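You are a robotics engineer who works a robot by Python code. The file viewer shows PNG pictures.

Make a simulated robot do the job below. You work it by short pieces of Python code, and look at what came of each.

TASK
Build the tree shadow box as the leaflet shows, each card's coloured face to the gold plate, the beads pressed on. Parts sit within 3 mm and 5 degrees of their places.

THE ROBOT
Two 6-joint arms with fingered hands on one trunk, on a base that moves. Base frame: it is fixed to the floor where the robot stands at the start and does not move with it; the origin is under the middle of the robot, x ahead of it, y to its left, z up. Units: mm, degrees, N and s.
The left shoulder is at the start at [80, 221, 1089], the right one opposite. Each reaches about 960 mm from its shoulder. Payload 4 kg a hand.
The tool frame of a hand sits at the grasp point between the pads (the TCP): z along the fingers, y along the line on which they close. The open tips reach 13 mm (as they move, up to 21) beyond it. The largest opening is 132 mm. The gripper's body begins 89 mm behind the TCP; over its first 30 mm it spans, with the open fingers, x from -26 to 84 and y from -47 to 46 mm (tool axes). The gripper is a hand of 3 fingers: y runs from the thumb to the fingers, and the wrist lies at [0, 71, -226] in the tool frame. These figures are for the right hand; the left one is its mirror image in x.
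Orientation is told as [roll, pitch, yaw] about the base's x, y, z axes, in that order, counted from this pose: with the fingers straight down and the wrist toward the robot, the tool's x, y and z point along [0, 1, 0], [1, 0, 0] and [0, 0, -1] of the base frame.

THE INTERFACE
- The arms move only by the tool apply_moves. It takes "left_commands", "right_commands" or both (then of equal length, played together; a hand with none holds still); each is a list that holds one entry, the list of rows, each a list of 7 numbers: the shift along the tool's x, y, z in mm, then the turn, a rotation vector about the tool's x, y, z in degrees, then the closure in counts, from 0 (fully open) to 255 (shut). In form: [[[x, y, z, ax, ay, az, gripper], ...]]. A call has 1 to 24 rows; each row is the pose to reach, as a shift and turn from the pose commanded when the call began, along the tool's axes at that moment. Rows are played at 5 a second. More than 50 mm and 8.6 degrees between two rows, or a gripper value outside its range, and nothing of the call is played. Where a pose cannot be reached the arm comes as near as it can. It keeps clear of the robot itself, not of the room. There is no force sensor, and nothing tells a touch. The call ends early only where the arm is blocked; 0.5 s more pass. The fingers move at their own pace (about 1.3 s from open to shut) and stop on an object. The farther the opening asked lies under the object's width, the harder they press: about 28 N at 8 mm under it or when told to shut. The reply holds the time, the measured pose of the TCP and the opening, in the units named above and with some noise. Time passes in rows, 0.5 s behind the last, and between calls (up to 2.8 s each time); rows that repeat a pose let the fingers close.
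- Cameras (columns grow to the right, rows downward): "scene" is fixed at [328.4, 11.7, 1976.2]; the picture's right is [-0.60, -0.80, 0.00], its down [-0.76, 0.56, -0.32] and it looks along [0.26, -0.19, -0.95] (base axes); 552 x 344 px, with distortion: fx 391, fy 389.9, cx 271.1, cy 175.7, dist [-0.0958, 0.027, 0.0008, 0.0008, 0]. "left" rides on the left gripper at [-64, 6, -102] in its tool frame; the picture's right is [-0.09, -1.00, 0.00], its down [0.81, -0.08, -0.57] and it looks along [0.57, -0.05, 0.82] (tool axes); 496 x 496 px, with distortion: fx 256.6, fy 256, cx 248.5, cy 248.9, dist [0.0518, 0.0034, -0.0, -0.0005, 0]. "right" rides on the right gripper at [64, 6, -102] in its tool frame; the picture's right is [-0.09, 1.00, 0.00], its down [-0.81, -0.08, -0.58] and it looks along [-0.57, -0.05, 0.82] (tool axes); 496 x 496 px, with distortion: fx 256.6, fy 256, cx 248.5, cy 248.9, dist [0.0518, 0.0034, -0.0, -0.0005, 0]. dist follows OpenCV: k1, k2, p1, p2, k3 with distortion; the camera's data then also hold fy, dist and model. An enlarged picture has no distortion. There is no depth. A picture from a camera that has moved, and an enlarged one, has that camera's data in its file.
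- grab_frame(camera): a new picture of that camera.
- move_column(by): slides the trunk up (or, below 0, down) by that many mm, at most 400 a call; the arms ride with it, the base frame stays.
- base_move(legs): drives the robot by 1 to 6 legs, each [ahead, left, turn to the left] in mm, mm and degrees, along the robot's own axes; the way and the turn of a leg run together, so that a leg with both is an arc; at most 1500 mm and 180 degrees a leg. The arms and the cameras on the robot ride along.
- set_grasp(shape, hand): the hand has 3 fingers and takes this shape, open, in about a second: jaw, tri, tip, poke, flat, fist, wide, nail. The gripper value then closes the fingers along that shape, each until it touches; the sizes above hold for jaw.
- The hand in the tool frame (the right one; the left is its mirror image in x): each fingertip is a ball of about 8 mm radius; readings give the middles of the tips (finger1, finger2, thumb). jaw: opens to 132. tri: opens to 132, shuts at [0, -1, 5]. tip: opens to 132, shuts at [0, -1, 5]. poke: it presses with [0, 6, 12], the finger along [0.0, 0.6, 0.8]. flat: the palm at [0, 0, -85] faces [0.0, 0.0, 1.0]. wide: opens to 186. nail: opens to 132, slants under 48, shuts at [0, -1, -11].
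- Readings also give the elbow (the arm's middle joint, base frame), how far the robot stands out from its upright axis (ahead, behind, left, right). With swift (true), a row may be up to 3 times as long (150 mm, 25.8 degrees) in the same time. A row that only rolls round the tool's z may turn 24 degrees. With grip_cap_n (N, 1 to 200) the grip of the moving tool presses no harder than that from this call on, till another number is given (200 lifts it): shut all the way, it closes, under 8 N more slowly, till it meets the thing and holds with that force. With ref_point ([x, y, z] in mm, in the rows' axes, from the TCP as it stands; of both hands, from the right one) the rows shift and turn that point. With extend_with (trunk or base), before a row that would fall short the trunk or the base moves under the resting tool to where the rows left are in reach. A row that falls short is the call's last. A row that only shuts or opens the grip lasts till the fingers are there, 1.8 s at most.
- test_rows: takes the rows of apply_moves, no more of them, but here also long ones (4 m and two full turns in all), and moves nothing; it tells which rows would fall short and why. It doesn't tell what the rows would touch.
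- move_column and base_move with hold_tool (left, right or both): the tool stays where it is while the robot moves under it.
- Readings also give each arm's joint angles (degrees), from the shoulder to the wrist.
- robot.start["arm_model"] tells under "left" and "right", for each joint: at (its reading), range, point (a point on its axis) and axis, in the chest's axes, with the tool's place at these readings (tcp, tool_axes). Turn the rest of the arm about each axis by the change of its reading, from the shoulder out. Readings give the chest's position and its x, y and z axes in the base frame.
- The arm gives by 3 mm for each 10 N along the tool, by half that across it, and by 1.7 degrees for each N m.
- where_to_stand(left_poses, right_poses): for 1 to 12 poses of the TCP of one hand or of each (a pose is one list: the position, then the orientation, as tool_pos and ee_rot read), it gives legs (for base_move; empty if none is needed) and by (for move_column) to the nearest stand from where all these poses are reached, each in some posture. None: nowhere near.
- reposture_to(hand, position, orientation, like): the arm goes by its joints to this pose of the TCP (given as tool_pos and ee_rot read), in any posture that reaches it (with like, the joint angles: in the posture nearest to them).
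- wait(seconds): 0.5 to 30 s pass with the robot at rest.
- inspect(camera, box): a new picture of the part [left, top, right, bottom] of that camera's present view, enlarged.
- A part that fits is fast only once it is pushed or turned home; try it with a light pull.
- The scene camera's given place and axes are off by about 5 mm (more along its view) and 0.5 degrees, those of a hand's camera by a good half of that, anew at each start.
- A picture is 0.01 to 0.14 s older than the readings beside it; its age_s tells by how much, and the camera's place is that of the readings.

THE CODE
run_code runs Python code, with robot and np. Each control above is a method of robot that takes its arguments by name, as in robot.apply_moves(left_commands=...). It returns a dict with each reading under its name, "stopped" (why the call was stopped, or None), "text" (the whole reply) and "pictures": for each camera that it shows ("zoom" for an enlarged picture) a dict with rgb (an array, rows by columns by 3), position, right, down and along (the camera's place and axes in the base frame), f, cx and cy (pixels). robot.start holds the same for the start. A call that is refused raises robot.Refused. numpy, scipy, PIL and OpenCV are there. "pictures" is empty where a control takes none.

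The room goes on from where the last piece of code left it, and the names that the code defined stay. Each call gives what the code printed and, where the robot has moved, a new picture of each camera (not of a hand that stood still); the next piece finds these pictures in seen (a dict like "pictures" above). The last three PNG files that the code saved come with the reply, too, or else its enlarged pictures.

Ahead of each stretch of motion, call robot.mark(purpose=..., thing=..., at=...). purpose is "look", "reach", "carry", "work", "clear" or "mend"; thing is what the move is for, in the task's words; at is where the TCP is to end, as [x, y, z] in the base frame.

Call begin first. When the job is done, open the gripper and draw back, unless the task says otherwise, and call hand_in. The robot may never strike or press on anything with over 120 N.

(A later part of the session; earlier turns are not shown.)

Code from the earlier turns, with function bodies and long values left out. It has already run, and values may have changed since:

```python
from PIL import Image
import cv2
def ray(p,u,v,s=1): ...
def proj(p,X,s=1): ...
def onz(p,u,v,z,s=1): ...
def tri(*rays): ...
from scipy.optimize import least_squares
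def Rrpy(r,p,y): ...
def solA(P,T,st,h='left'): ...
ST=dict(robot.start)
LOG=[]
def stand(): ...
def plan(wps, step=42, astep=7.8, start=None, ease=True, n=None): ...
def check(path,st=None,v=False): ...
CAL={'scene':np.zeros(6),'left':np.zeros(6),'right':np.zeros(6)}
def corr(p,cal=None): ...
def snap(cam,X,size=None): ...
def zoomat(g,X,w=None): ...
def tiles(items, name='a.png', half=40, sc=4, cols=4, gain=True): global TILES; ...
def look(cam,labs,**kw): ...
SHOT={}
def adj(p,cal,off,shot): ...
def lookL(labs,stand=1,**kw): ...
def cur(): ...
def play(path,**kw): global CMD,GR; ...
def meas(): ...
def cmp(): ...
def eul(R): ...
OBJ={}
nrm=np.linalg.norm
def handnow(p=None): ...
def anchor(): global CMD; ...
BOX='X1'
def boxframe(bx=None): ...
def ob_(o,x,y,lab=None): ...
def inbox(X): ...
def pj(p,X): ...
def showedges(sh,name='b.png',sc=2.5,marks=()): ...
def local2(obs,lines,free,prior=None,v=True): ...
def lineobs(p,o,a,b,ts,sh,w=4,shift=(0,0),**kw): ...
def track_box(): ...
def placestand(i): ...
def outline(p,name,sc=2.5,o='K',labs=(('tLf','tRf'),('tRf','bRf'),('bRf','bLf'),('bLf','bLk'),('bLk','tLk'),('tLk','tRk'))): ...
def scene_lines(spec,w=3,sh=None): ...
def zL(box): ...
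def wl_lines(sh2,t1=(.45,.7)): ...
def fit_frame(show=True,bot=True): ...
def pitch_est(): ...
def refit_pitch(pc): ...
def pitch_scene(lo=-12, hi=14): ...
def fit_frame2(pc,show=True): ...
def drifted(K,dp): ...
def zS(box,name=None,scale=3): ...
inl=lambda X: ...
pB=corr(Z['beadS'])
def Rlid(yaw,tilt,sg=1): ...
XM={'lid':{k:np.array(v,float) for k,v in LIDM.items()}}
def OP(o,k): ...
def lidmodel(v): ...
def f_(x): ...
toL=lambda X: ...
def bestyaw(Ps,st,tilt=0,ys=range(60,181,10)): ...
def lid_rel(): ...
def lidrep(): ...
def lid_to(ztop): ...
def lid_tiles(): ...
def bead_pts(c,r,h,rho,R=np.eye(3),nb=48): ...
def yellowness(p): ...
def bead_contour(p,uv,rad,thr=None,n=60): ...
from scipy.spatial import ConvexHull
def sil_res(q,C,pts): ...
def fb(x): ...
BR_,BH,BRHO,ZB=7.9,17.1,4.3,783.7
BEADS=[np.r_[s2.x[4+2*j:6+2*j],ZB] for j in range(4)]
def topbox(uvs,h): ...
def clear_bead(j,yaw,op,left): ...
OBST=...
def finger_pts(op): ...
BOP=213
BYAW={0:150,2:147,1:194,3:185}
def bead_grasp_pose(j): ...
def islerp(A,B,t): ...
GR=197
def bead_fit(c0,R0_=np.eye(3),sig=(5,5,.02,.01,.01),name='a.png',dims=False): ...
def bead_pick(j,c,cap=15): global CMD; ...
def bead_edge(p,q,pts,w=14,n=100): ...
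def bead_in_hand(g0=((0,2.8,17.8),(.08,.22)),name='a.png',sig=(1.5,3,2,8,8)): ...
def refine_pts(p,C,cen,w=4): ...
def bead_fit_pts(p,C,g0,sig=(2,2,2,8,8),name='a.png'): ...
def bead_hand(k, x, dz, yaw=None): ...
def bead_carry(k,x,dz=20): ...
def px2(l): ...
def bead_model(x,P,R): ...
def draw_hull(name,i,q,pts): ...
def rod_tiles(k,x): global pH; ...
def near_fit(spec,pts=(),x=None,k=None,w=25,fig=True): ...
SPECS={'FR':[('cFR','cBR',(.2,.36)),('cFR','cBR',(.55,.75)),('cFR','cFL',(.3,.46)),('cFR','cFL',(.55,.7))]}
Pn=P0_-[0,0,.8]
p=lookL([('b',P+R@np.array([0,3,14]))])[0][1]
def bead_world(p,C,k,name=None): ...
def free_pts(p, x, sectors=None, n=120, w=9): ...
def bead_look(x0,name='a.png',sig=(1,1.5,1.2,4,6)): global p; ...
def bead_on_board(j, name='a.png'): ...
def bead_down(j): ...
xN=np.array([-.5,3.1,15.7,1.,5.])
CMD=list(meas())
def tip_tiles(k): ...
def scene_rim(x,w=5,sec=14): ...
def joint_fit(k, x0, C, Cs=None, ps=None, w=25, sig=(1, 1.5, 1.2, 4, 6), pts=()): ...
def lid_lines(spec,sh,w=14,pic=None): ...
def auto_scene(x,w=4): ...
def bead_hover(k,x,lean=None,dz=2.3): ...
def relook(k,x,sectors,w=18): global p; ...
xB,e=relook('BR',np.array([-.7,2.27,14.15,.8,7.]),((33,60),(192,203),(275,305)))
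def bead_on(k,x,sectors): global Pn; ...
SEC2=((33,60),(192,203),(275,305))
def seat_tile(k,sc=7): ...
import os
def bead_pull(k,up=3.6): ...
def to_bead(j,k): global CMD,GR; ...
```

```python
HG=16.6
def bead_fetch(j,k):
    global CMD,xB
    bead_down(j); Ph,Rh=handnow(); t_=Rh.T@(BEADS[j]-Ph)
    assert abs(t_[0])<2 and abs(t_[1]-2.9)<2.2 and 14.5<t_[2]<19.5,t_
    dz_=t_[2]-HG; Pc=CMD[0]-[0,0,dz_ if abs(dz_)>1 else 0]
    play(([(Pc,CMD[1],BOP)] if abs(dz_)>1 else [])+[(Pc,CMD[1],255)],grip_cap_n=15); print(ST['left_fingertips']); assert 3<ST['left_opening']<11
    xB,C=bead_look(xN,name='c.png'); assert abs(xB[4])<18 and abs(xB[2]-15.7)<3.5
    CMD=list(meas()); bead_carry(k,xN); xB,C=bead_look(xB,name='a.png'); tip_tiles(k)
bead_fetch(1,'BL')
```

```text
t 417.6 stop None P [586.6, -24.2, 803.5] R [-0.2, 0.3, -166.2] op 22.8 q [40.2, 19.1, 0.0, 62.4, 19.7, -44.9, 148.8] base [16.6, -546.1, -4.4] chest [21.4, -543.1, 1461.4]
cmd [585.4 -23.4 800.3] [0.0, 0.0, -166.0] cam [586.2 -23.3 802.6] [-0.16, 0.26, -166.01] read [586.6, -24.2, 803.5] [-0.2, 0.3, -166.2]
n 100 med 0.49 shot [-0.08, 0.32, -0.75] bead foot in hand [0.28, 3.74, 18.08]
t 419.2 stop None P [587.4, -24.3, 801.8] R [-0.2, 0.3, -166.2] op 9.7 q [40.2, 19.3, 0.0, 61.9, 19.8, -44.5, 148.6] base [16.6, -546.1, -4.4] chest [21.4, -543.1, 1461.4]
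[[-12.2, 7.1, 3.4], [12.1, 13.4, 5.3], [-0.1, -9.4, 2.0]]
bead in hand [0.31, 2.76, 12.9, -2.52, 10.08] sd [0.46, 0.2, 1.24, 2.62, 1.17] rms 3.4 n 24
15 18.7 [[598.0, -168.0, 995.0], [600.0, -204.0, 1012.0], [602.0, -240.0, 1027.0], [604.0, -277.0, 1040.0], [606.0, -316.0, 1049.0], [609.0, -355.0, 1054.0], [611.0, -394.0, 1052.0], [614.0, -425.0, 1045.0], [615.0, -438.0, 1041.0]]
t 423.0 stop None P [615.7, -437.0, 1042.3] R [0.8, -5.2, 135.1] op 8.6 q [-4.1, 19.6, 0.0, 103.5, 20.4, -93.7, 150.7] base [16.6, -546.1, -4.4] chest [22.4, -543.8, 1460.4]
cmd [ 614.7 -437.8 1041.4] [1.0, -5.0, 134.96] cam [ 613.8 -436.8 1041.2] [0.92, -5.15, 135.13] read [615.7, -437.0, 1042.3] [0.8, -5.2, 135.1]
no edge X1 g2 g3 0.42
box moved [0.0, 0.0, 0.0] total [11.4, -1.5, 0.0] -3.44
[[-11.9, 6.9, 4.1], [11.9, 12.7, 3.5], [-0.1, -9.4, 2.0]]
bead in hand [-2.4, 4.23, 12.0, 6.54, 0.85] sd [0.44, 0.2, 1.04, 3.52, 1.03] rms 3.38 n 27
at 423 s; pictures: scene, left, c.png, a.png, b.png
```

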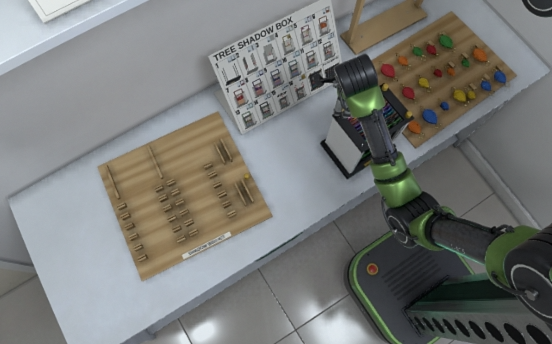

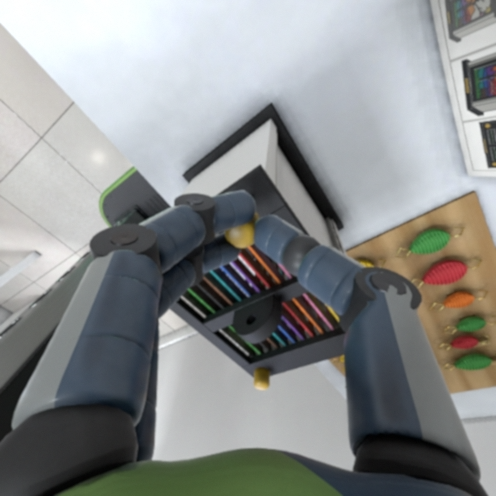

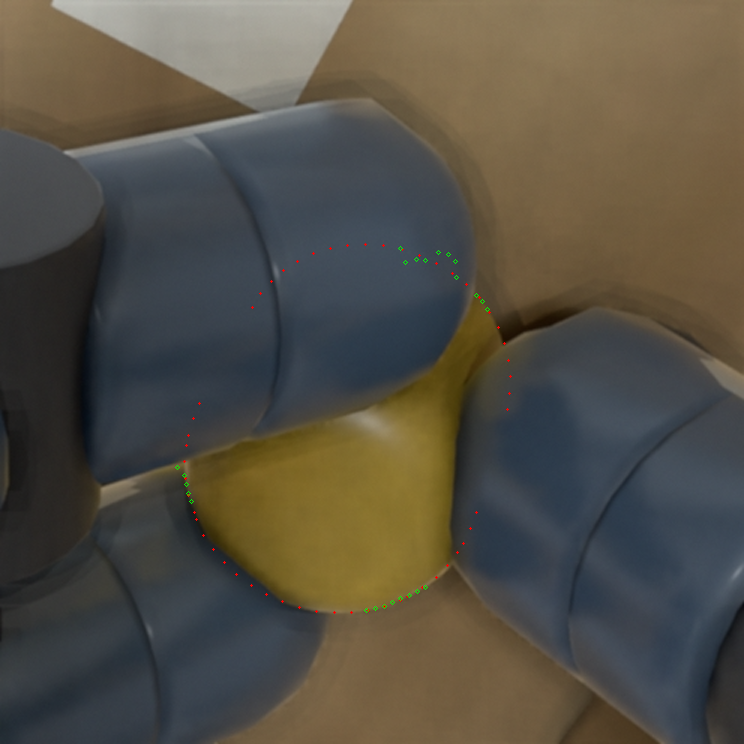

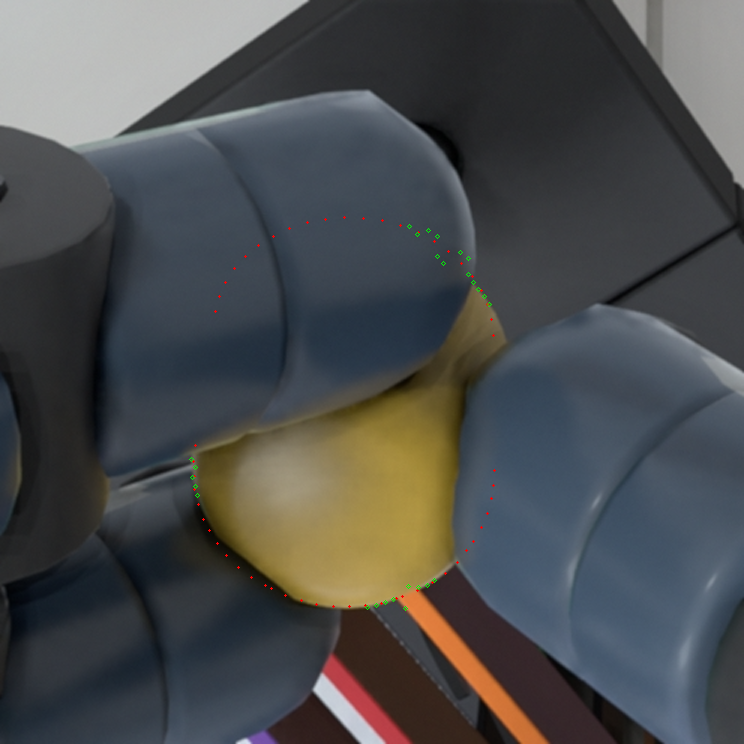

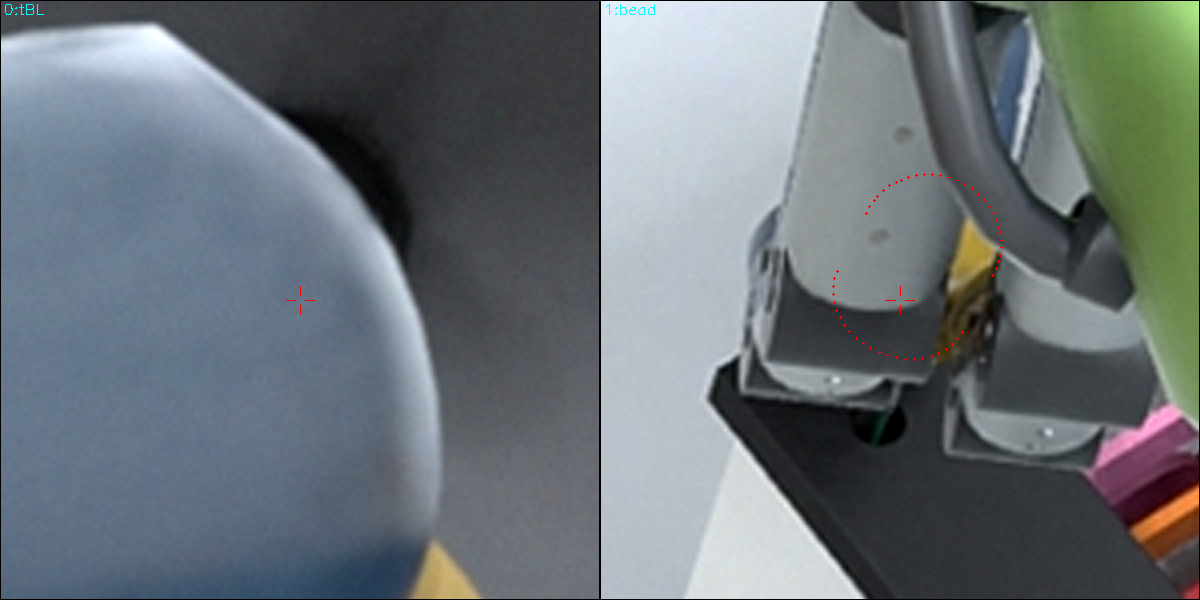

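```python
Image.fromarray(cv2.resize(np.clip(255*(p['rgb'][150:430,100:380]/255.)**.7,0,255).astype(np.uint8),None,fx=3.5,fy=3.5,interpolation=cv2.INTER_CUBIC)).save('a.png')
g=snap('left',None); im=cv2.resize(g['rgb'][90:410,130:400],None,fx=3,fy=3,interpolation=cv2.INTER_CUBIC)
for l in XM['lid']:
    if l[0] in 'cu' or l[:2] in('bB','bF','iB','iF'):
        u_=(proj(corr(g),OP('L',l))[0]-[130,90]+.5)*3; cv2.circle(im,(int(u_[0]),int(u_[1])),2,(255,0,0),-1); cv2.putText(im,l,(int(u_[0])+3,int(u_[1])),0,.4,(0,255,255),1)
Image.fromarray(im).save('b.png')
```

```text
at 423 s; pictures: a.png, b.png
```

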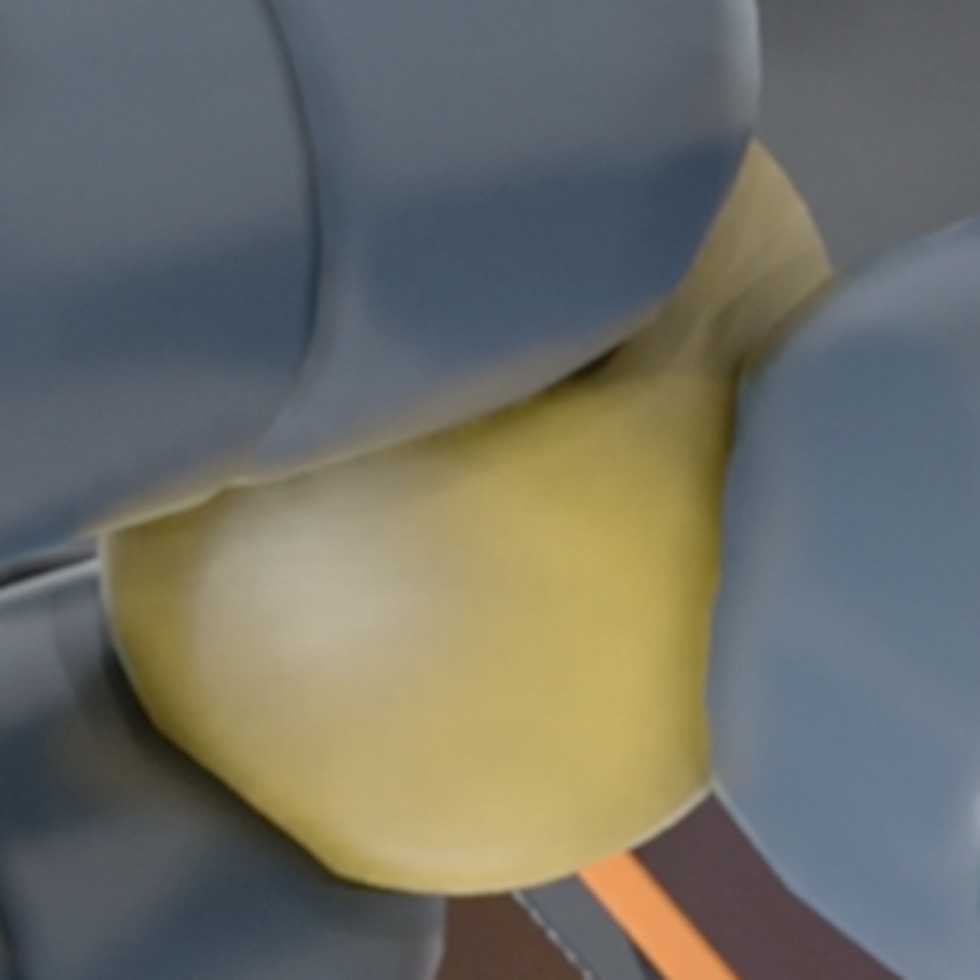

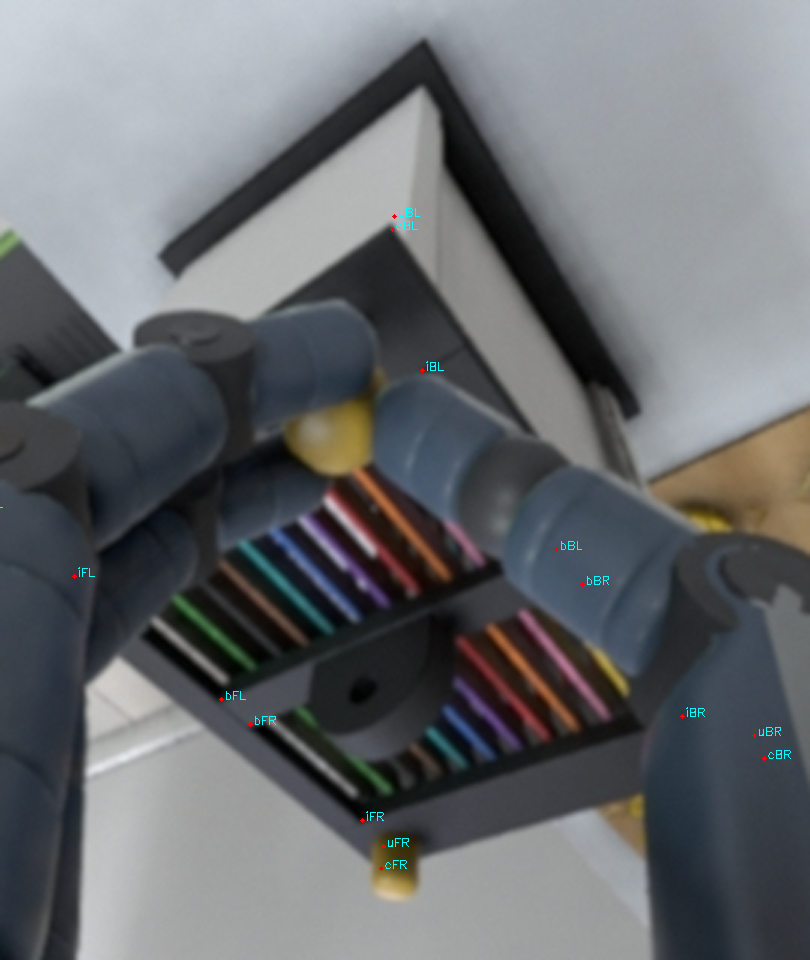

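```python
SPECS['BL']=[('uBL','uFL',(.02,.2)),('uBL','uBR',(.02,.13)),('uBL','uBR',(.17,.3)),('cFL','cFR',(.45,.85)),('cFR','cBR',(.2,.5))]
def tips_x():
    f1,f2,th=[np.array(v) for v in ST['left_fingertips']]; ya=4.
    return ((f2[1]-ya)**2-(f1[1]-ya)**2)/(2*(f2[0]-f1[0]))
def joint_fit(k,x0,C,Cs=None,ps=None,w=25,sig=(1,1.5,1.2,4,6),pts=(),xc=None,fig=True):
    sh=[]; L=lid_lines(SPECS[k],sh,w=w); local2(list(pts),L,[],v=False); sh=[]; L=lid_lines(SPECS[k],sh,w=5); key=('left',len(LOG)); x0=np.array(x0,float)
    def f(v):
        SHOT[key]=v[:6]; P,R=handnow(); B=bead_model(v[6:],P,R); r=[v[:6]/[1,1,1,.1,.1,.1],(v[6:]-x0)/np.array(sig),sil_res(adj(p,CAL,{},SHOT),C,B)/1.]
        if Cs is not None: r.append(sil_res(corr(ps),Cs,B)/.6)
        if xc is not None: r.append([(v[6]+(v[8]-4)*np.tan(np.radians(v[9]))-xc)/.5])
        for (o,a,b,ts),p_,ln in L:
            A,B_=OP(o,a),OP(o,b); nv=np.array([-ln[1][1],ln[1][0]]); r.append(np.array([(pj(p_,A+(B_-A)*t)-ln[0])@nv for t in ts])/1.3)
        return np.concatenate(r)
    s_=least_squares(f,np.r_[SHOT.get(key,np.zeros(6)),x0],loss='soft_l1'); f(s_.x); x=s_.x[6:]; Ph,Rh=handnow(); sd=np.sqrt(np.diag(np.linalg.inv(s_.jac.T@s_.jac)))
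    e=np.array(inbox(Ph+Rh@x[:3]))-inbox(OP(BOX,'t'+k)); print('cost',round(s_.cost,1),'lines',len(L),'shot',s_.x[:6].round(2).tolist(),'bead',x.round(2).tolist(),'sd',sd[6:].round(2).tolist(),'foot minus tip',e.round(2).tolist())
    showedges(sh,'b.png',.55); it=look('scene',[('bead',Ph+Rh@x[:3])]); tiles(it,'c.png',half=45,sc=6,cols=1); draw_hull('c.png',0,corr(it[0][1]),bead_model(x,Ph,Rh)); a=np.array(Image.open('c.png'))
    im=cv2.resize(p['rgb'],(540,540),interpolation=cv2.INTER_CUBIC); uv=proj(adj(p,CAL,{},SHOT),bead_model(x,Ph,Rh)); s__=540/496
    for u_ in uv[ConvexHull(uv).vertices]: cv2.circle(im,tuple(int(v) for v in (u_+.5)*s__),1,(255,0,0),-1)
    for u_ in C: cv2.circle(im,tuple(int(v) for v in (u_+.5)*s__),2,(0,255,0),1)
    Image.fromarray(np.hstack([a,im])).save('c.png'); return x,e
C=(np.array([(757,141),(780,168),(803,200),(818,232),(830,268),(98,545),(99,580),(106,615),(400,892),(460,895),(520,890),(580,874),(640,846),(705,796)])+.5)/3.5-.5+[100,150]
print(tips_x()); xB,e=joint_fit('BL',(0,2.5,14.5,1,7),C,w=18,sig=(2,2,1.5,5,6),xc=tips_x())
CB3=C.copy(); pB3=p
```

```text
1.4134453781512601
cost 2.6 lines 5 shot [1.01, 0.58, -0.51, 0.02, -0.02, -0.01] bead [0.45, 2.74, 14.9, 3.03, 8.59] sd [0.34, 0.16, 0.66, 2.12, 0.87] foot minus tip [-0.29, 0.7, 20.01]
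at 423 s; pictures: b.png, c.png
```

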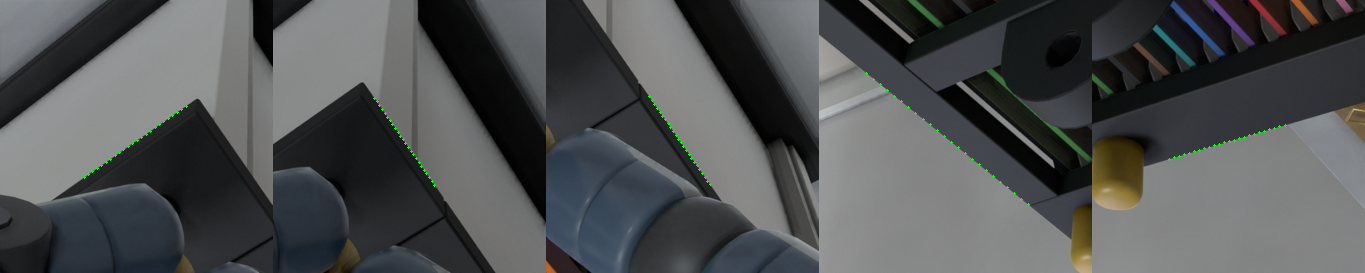

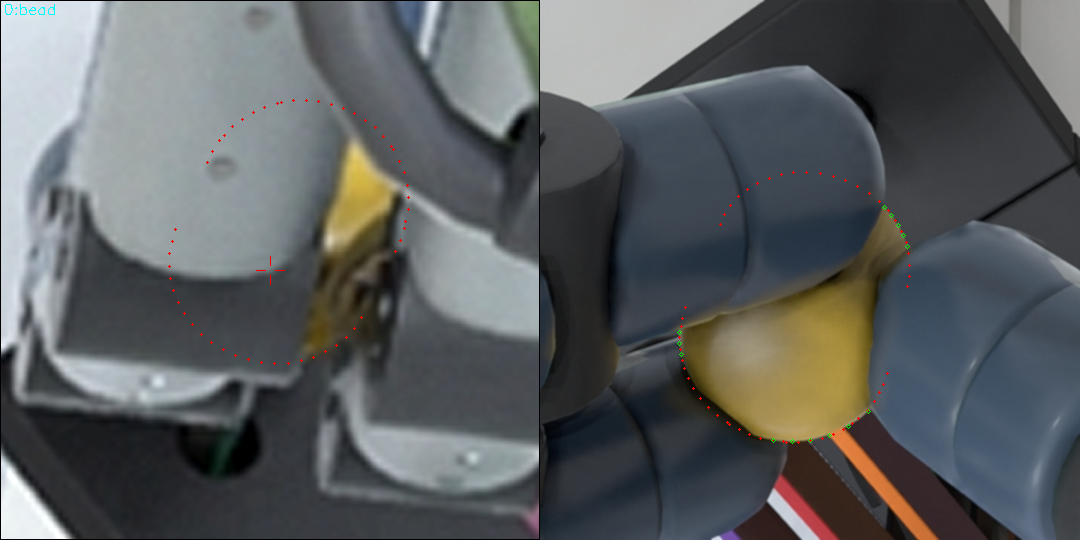

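```python
def relook(k,x,sectors,w=18,scene=False):
    global p
    P,R=cur(); p=lookL([('b',P+R@np.array([0,3,12]))])[0][1]; C=free_pts(p,x,sectors,w=10)
    return joint_fit(k,x,C,w=w,sig=(.6,.8,.6,2,4))
SEC3=((27,43),(193,205),(262,303))
SPECS['BL']=[('uBL','uFL',(.02,.13)),('uBL','uBR',(.02,.13)),('uBL','uBR',(.15,.2)),('cFL','cFR',(.55,.85)),('cFR','cBR',(.2,.45))]
xh=xB.copy(); xh[3]=2; bead_hover('BL',xh,6.5); xB,e=relook('BL',xB,SEC3)
```

```text
t 424.6 stop None P [615.2, -438.4, 1025.1] R [2.0, -6.3, 135.1] op 7.3 q [-4.0, 19.7, 0.0, 100.4, 20.6, -92.5, 150.4] base [16.6, -546.1, -4.4] chest [22.4, -543.9, 1460.4]
cmd [ 615.6 -437.  1022.8] [2.0, -6.5, 134.89] cam [ 617.6 -436.5 1024.6] [2.15, -6.35, 134.98] read [615.2, -438.4, 1025.1] [2.0, -6.3, 135.1]
[[-11.9, 6.9, 4.1], [11.9, 11.3, 4.3], [-0.1, -10.1, 1.9]]
cost 3.4 lines 5 shot [-1.86, -0.63, -0.65, 0.01, -0.01, -0.0] bead [0.52, 2.55, 15.28, 1.87, 6.36] sd [0.34, 0.14, 0.58, 1.86, 0.72] foot minus tip [0.25, -0.39, 3.01]
at 425 s; pictures: scene, left, b.png, c.png
```

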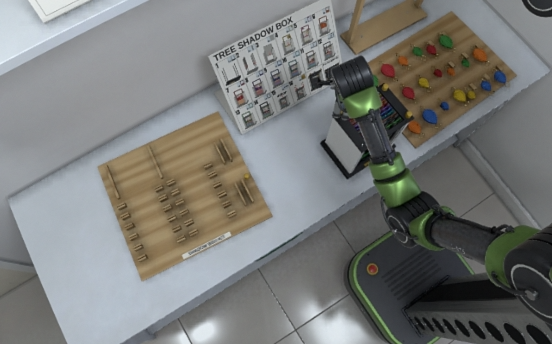

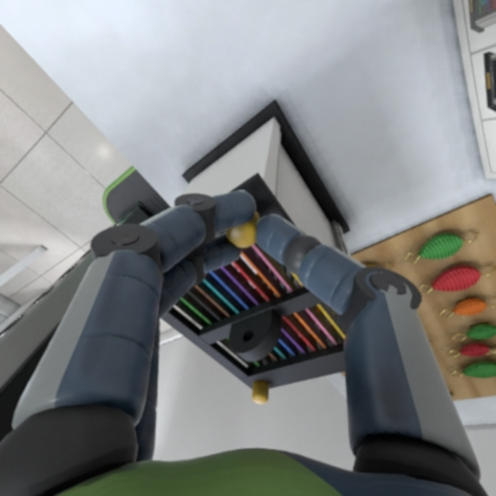

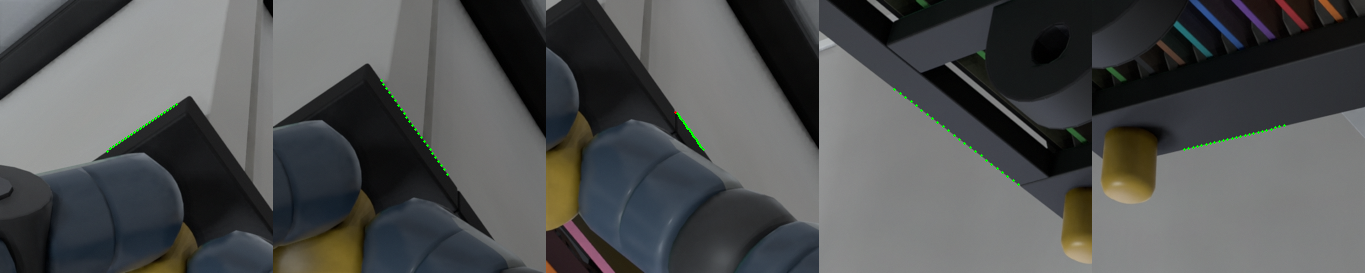

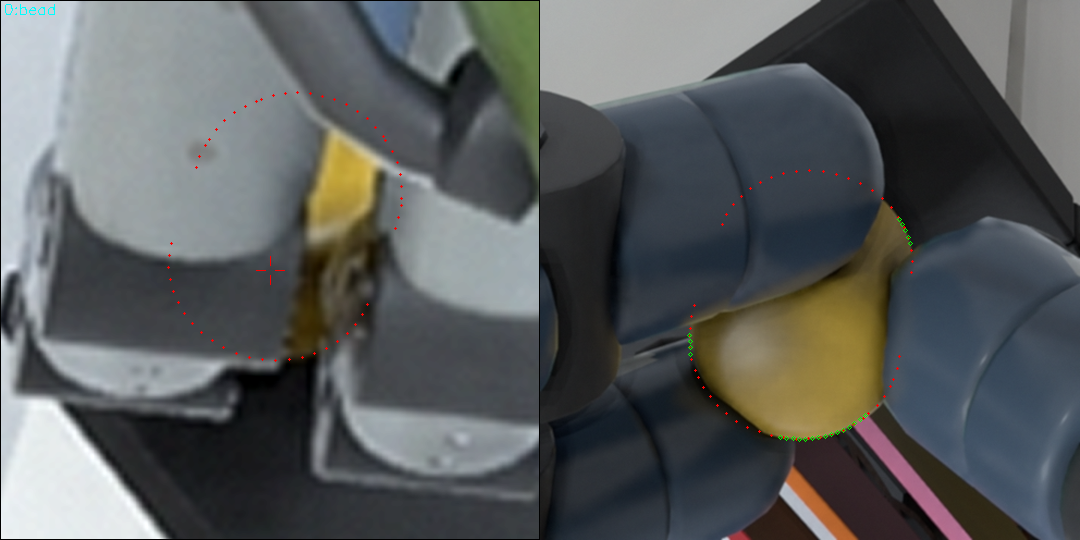

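```python
SPECS['BL']=[('uBL','uFL',(.015,.09)),('uBL','uBR',(.02,.12)),('cFL','cFR',(.6,.85)),('cFR','cBR',(.2,.45))]
xP,ok=bead_on('BL',xB,SEC3)
```

```text
t 426.3 stop None P [615.8, -438.2, 1013.7] R [2.0, -6.3, 135.1] op 7.9 q [-3.9, 19.0, 0.0, 99.3, 20.7, -90.8, 149.7] base [16.6, -546.1, -4.4] chest [20.6, -543.0, 1460.9]
cmd [ 615.5 -436.7 1012.9] [2.14, -6.35, 134.98] cam [ 615.8 -437.  1011.8] [2.19, -6.38, 135.14] read [615.8, -438.2, 1013.7] [2.0, -6.3, 135.1]
no edge X1 g1 g2 0.5
no edge X1 g2 g3 0.42
box moved [0.0, 0.0, 0.0] total [11.4, -1.5, 0.0] -3.44
cost 5.9 lines 4 shot [-0.16, 0.33, 0.21, 0.01, 0.03, -0.09] bead [0.61, 2.74, 14.68, 1.58, 6.28] sd [0.37, 0.15, 0.64, 1.7, 0.77] foot minus tip [-0.11, 0.2, -8.32]
t 427.4 stop None P [616.1, -438.5, 1012.6] R [1.8, -6.0, 135.0] op 7.5 q [-3.9, 18.8, 0.0, 99.1, 20.7, -90.1, 149.4] base [16.6, -546.1, -4.4] chest [19.1, -543.2, 1460.8]
cmd [ 615.5 -436.7 1005.2] [2.14, -6.35, 134.98] cam [ 616.5 -438.1 1012.1] [1.84, -6.0, 134.98] read [616.1, -438.5, 1012.6] [1.8, -6.0, 135.0]
[[-11.9, 6.9, 4.1], [12.1, 12.5, 4.0], [0.7, -8.9, 2.0]]
box moved [0.15, 0.61, -0.0] total [11.6, -0.9, 0.0] -3.4
cost 11.4 lines 4 shot [-0.31, 0.49, -1.37, 0.04, -0.02, -0.04] bead [1.26, 3.14, 14.36, -2.25, 7.17] sd [0.5, 0.25, 0.64, 2.73, 1.23] foot minus tip [-0.08, -1.53, -9.26]
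at 427 s; pictures: scene, left, b.png, c.png
```

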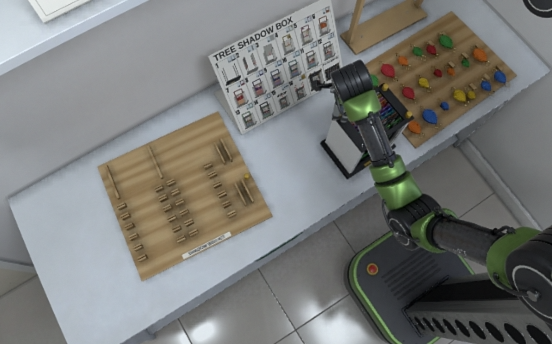

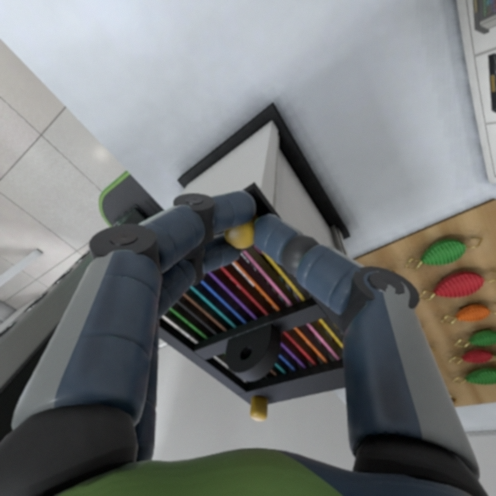

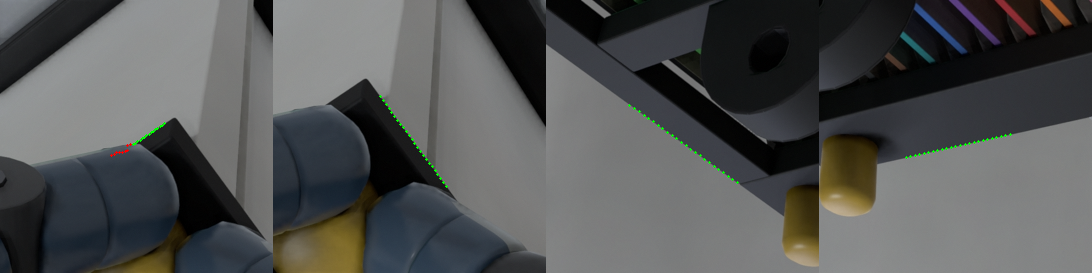

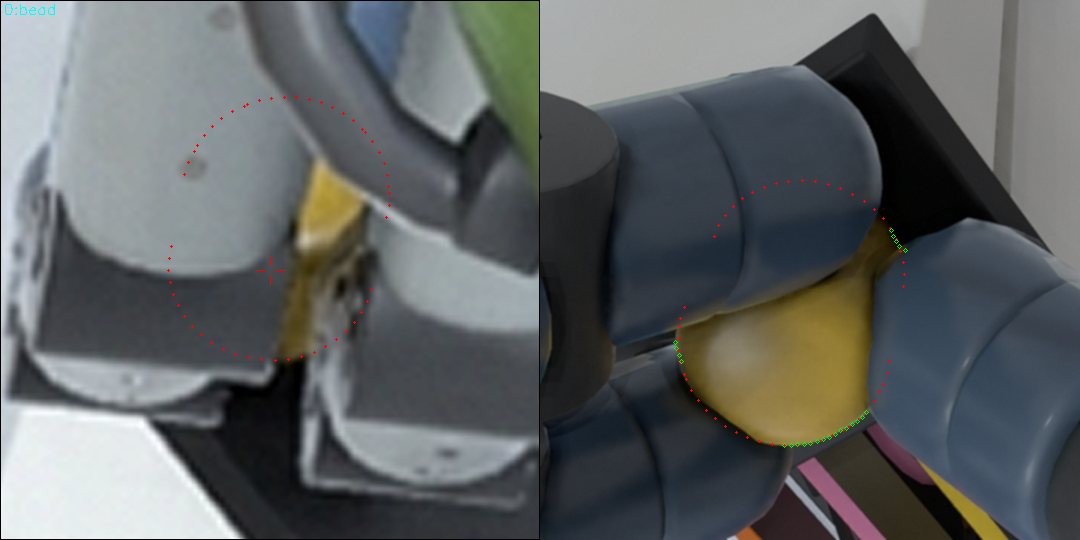

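```python
_track=track_box
def track_box(): pass
bead_pull('BL',4.); x_,e=relook('BL',xP,SEC3)
```

```text
t 428.1 stop None P [615.9, -438.8, 1012.3] R [1.9, -6.2, 135.1] op 7.8 q [-4.0, 18.9, 0.0, 99.4, 20.6, -90.6, 149.7] base [16.6, -546.1, -4.4] chest [22.9, -543.9, 1461.4]
t 429.3 stop None P [615.6, -437.5, 1014.0] R [2.0, -6.3, 135.0] op 4.8 q [-4.0, 18.8, 0.0, 99.9, 20.6, -91.1, 149.9] base [16.6, -546.1, -4.4] chest [22.5, -542.8, 1459.8]
cmd [ 615.5 -436.7 1015.8] [2.14, -6.35, 134.98] cam [ 615.7 -438.2 1013.5] [2.09, -6.3, 135.09] read [615.6, -437.5, 1014.0] [2.0, -6.3, 135.0]
[[-12.2, 7.9, 5.7], [11.2, 12.0, 5.0], [-0.4, -10.6, 4.1]]
cost 94.2 lines 4 shot [0.34, 0.96, -0.17, 0.03, 0.03, -0.34] bead [1.66, 2.2, 16.16, -2.96, 11.12] sd [0.59, 0.26, 1.04, 2.0, 1.54] foot minus tip [-0.4, -1.8, -8.44]
at 429 s; pictures: scene, left, a.png, b.png, c.png
```

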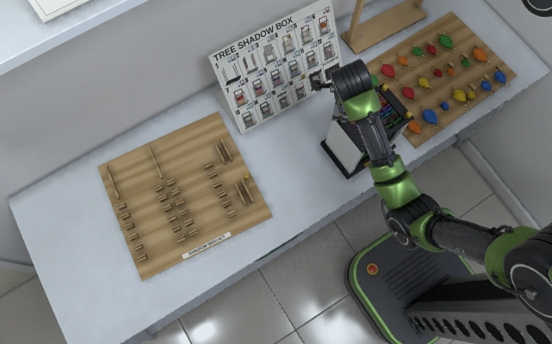

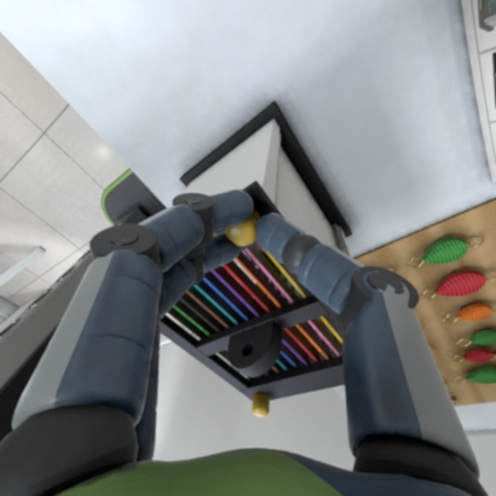

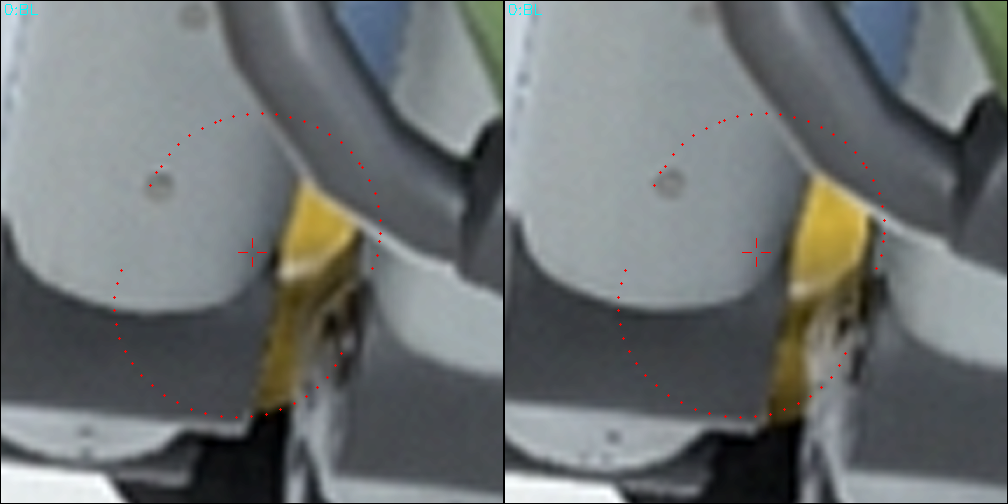

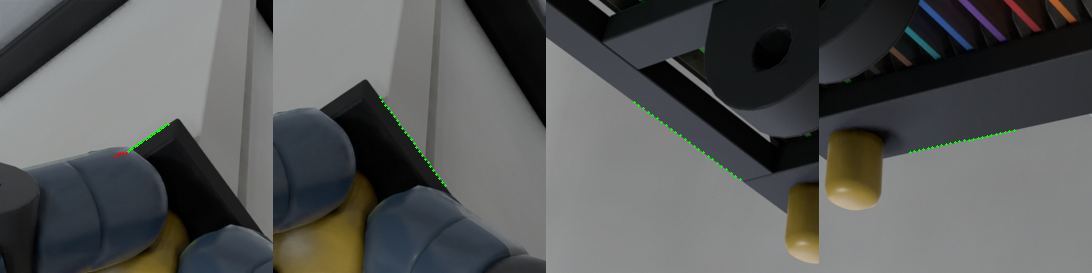

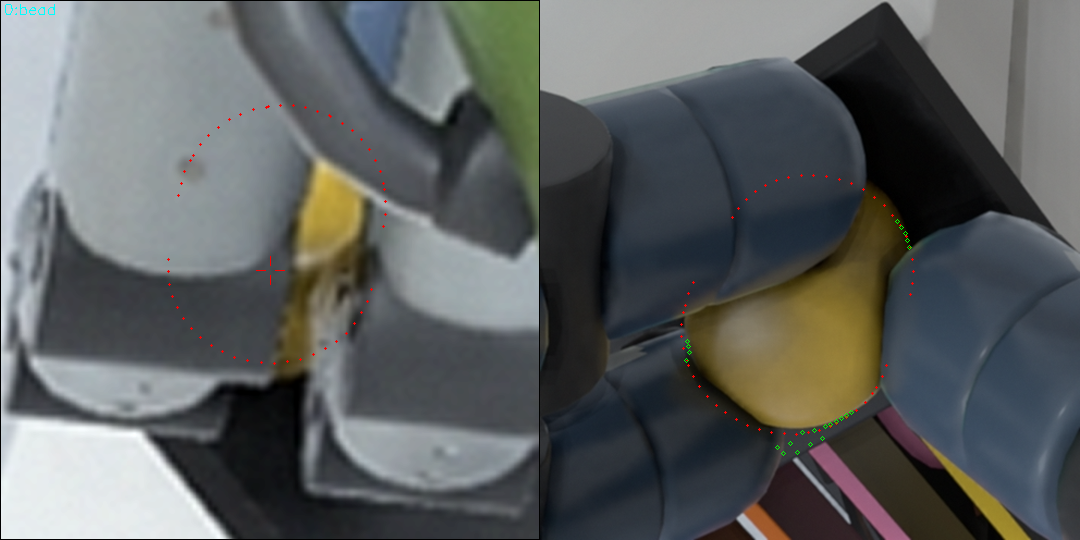

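```python
play([(Pn+[0,0,1.8],CMD[1],255),(Pn+[0,0,.3],CMD[1],255)])
track_box=_track; BYAW[3]=185; BOP=216
to_bead(3,'BL'); track_box(); bead_on_board(3); Image.fromarray(np.hstack([seat_tile('FR'),seat_tile('BR'),seat_tile('BL')])).save('b.png')
```

```text
t 430.1 stop None P [615.7, -437.6, 1013.5] R [2.0, -6.3, 135.0] op 5.2 q [-3.9, 18.9, 0.0, 99.5, 20.7, -90.9, 149.7] base [16.6, -546.1, -4.4] chest [20.9, -543.2, 1460.7]
12 10.7 0.35 0.92 [[615.0, -437.0, 1035.0], [616.0, -408.0, 1060.0], [622.0, -378.0, 1057.0], [631.0, -345.0, 1051.0], [642.0, -307.0, 1035.0], [652.0, -271.0, 1012.0], [661.0, -239.0, 985.0], [670.0, -210.0, 955.0], [678.0, -185.0, 920.0], [684.0, -168.0, 881.0], [687.0, -159.0, 848.0], [688.0, -157.0, 833.0]]
t 431.5 stop None P [614.3, -437.9, 1014.7] R [2.0, -6.2, 135.0] op 23.6 q [-3.9, 18.9, 0.0, 99.6, 20.7, -90.9, 149.7] base [16.6, -546.1, -4.4] chest [20.6, -542.8, 1460.7]
t 434.6 stop None P [687.6, -156.7, 831.4] R [0.2, -0.2, -175.3] op 20.0 q [23.0, 24.8, 0.0, 58.6, 12.7, -44.8, 160.5] base [16.6, -546.1, -4.4] chest [22.3, -542.1, 1460.9]
cmd [ 688.3 -156.8  832.7] [0.0, 0.0, -175.0] cam [ 687.9 -156.5  829.5] [0.26, -0.08, -175.07] read [687.6, -156.7, 831.4] [0.2, -0.2, -175.3]
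box moved [-0.67, -0.56, 0.0] total [10.9, -1.4, 0.0] -3.36
box moved [0.01, 0.05, -0.0] total [10.9, -1.4, 0.0] -3.31
n 95 med 0.77 shot [0.24, 0.72, -0.22] bead foot in hand [0.81, 2.76, 45.57]
at 435 s; pictures: scene, left, a.png, b.png
```

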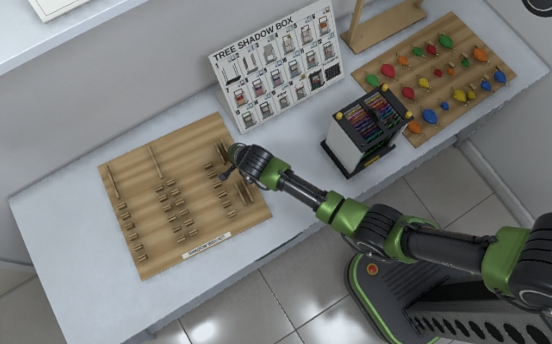

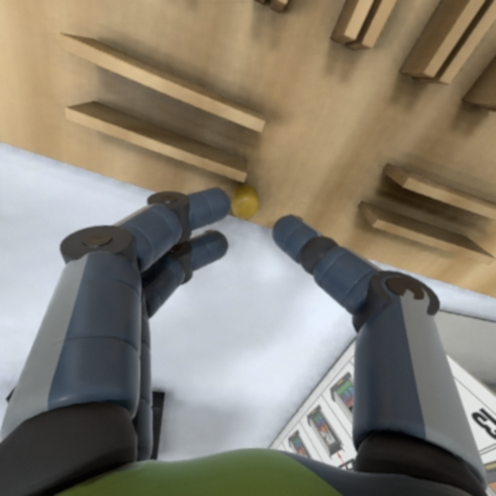

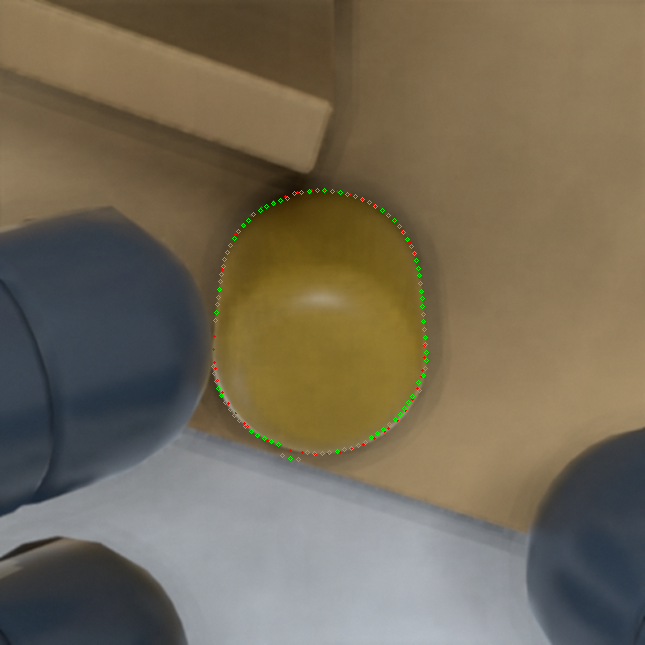

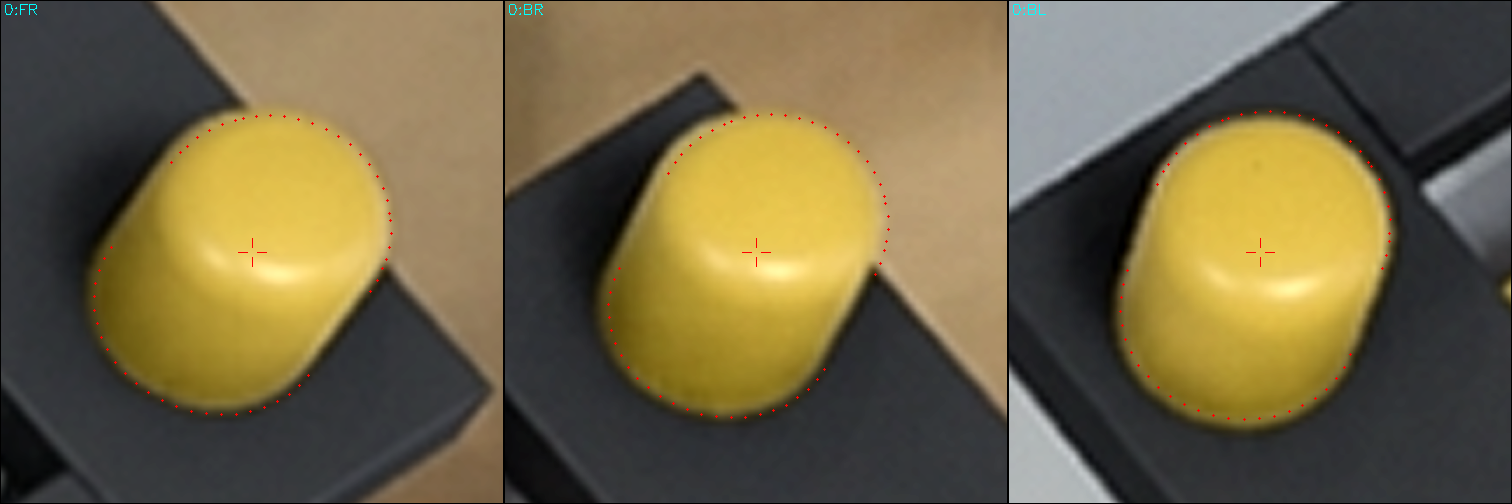

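```python
pr=lookL([('b',BEADS[3]+[0,0,9])])[0][1]; q=adj(pr,CAL,{},SHOT)
X,e=tri(ray(q,312,172,1.3),ray(pB,813,108,2.5)); print('rail corner',X.round(1),e); X2=onz(q,0,68,X[2],1.3); print(X2.round(1))
dv=(X2-X)/nrm(X2-X); nv=np.array([dv[1],-dv[0],0]); nv*=np.sign(nv[1]); OBST[1]=np.array([X,X+nv*5,X+nv*5+dv*80,X+dv*80]); OBST[1][:,2]=X[2]
def clear_bead(j,yaw,op,left,h=16.6,dx=0):
    R_=Rrpy(0,0,yaw); P_=BEADS[j]+[0,0,h]-R_@np.array([dx,2.9,0]); m=99
    for q_,r_ in finger_pts(op):
        X=P_+R_@q_
        for Bx in OBST[1:2]:
            dd=-cv2.pointPolygonTest(Bx[:,:2].astype(np.float32),(float(X[0]),float(X[1])),True); m=min(m,np.hypot(max(dd,0),max(X[2]-Bx[0,2],0))-r_)
    return round(m,1)
print([(y,clear_bead(3,y,20,[]),round(solA(BEADS[3]+[0,0,15],Rrpy(0,0,y),stand())[0])) for y in (182,185,188,191)])
g=snap('scene',None); sh=[]; L=[]
for a,b,ts in (('uFL','uBL',(.05,.45)),('uFL','uBL',(.5,.8)),('cBL','cBR',(.2,.5)),('cBR','cFR',(.25,.75))):
    p_=zoomat(g,OP('L',a)*(1-np.mean(ts))+OP('L',b)*np.mean(ts)); L+=lineobs(p_,'L',a,b,ts,sh,w=4)
showedges(sh,'b.png',.7); it=look('scene',[('tFL',OP(BOX,'tFL'))]); tiles(it,'a.png',half=30,sc=10,cols=1)
```

```text
rail corner [ 681.7 -138.7  807.8] [0.5, 0.5]
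[ 661.6 -135.8  807.8]
[(182, np.float64(0.3), 19), (185, np.float64(1.2), 13), (188, np.float64(2.2), 8), (191, np.float64(3.1), 3)]
at 435 s; pictures: b.png, a.png
```

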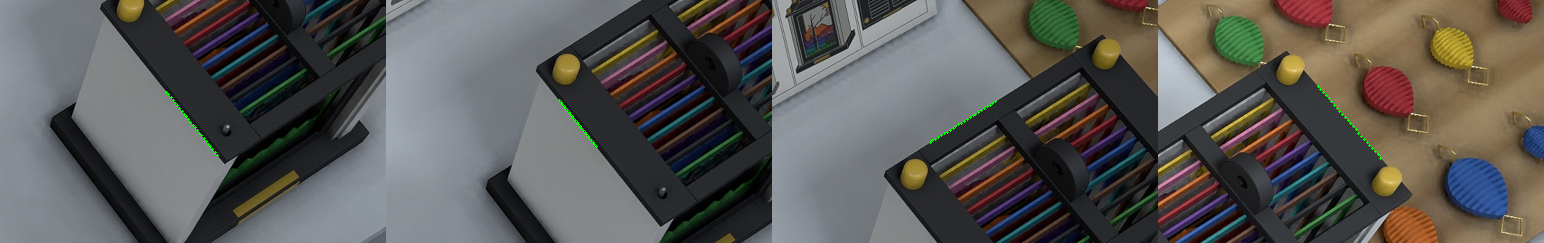

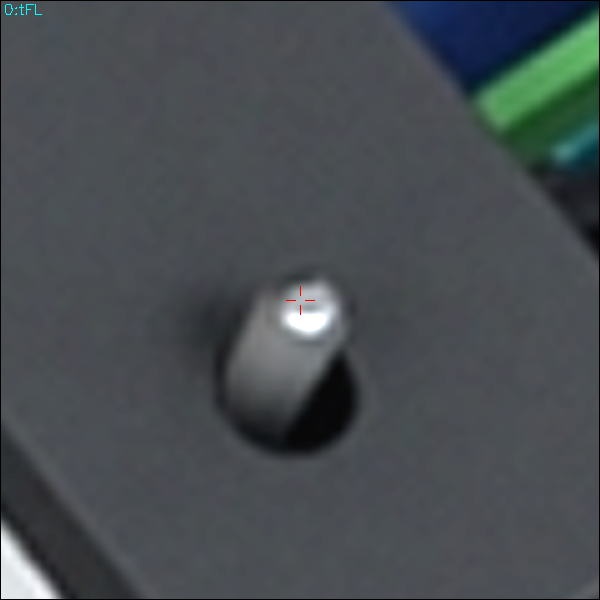

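```python
o_t=ob_(BOX,311-4,307+2); o_h=ob_('L',286,387,'hFL')
local2([o_h],L,['L'],prior={'L':[2,2,.05,.02,.02,1]})
p_=zoomat(g,(OP(BOX,'g1')+OP(BOX,'g2'))/2); Lg=[]
for a,b,ts in (('g1','g2',(.05,.95)),('g1','g4',(.2,.8)),('g2','g3',(.2,.8))): Lg+=lineobs(p_,BOX,a,b,ts,[],w=4)
t0=OP(BOX,'tFL'); local2([o_t]*4,Lg,[BOX],prior={BOX:[3,3,.02,.005,.005,.3]}); print(OP(BOX,'tFL')-t0,boxframe(),inbox(OBJ['L']['P']),eul(OBJ['L']['R']))
def track_box(): pass
BYAW[3]=189; bead_down(3)
```

```text
cost 0.9 n 1 4 [] {}
cost 0.6 n 4 3 [] {}
[-0.5  0.1  0. ] (array([ 554.2, -513.1,  798.3]), -3.0313428510565554) [-0.06, -0.77, 198.64] [-0.01, -0.01, -2.86]
t 436.4 stop None P [689.6, -158.1, 803.2] R [-0.1, 0.2, -170.9] op 20.0 q [22.2, 26.4, 0.0, 51.1, 9.0, -37.9, 166.3] base [16.6, -546.1, -4.4] chest [22.5, -542.0, 1460.9]
cmd [ 688.3 -156.6  800.3] [0.0, 0.0, -171.0] cam [ 688.6 -158.3  800.7] [0.01, 0.05, -170.95] read [689.6, -158.1, 803.2] [-0.1, 0.2, -170.9]
n 95 med 0.85 shot [1.0, 1.36, -0.21] bead foot in hand [-0.51, 4.18, 16.81]
at 436 s; pictures: scene, left, a.png
```

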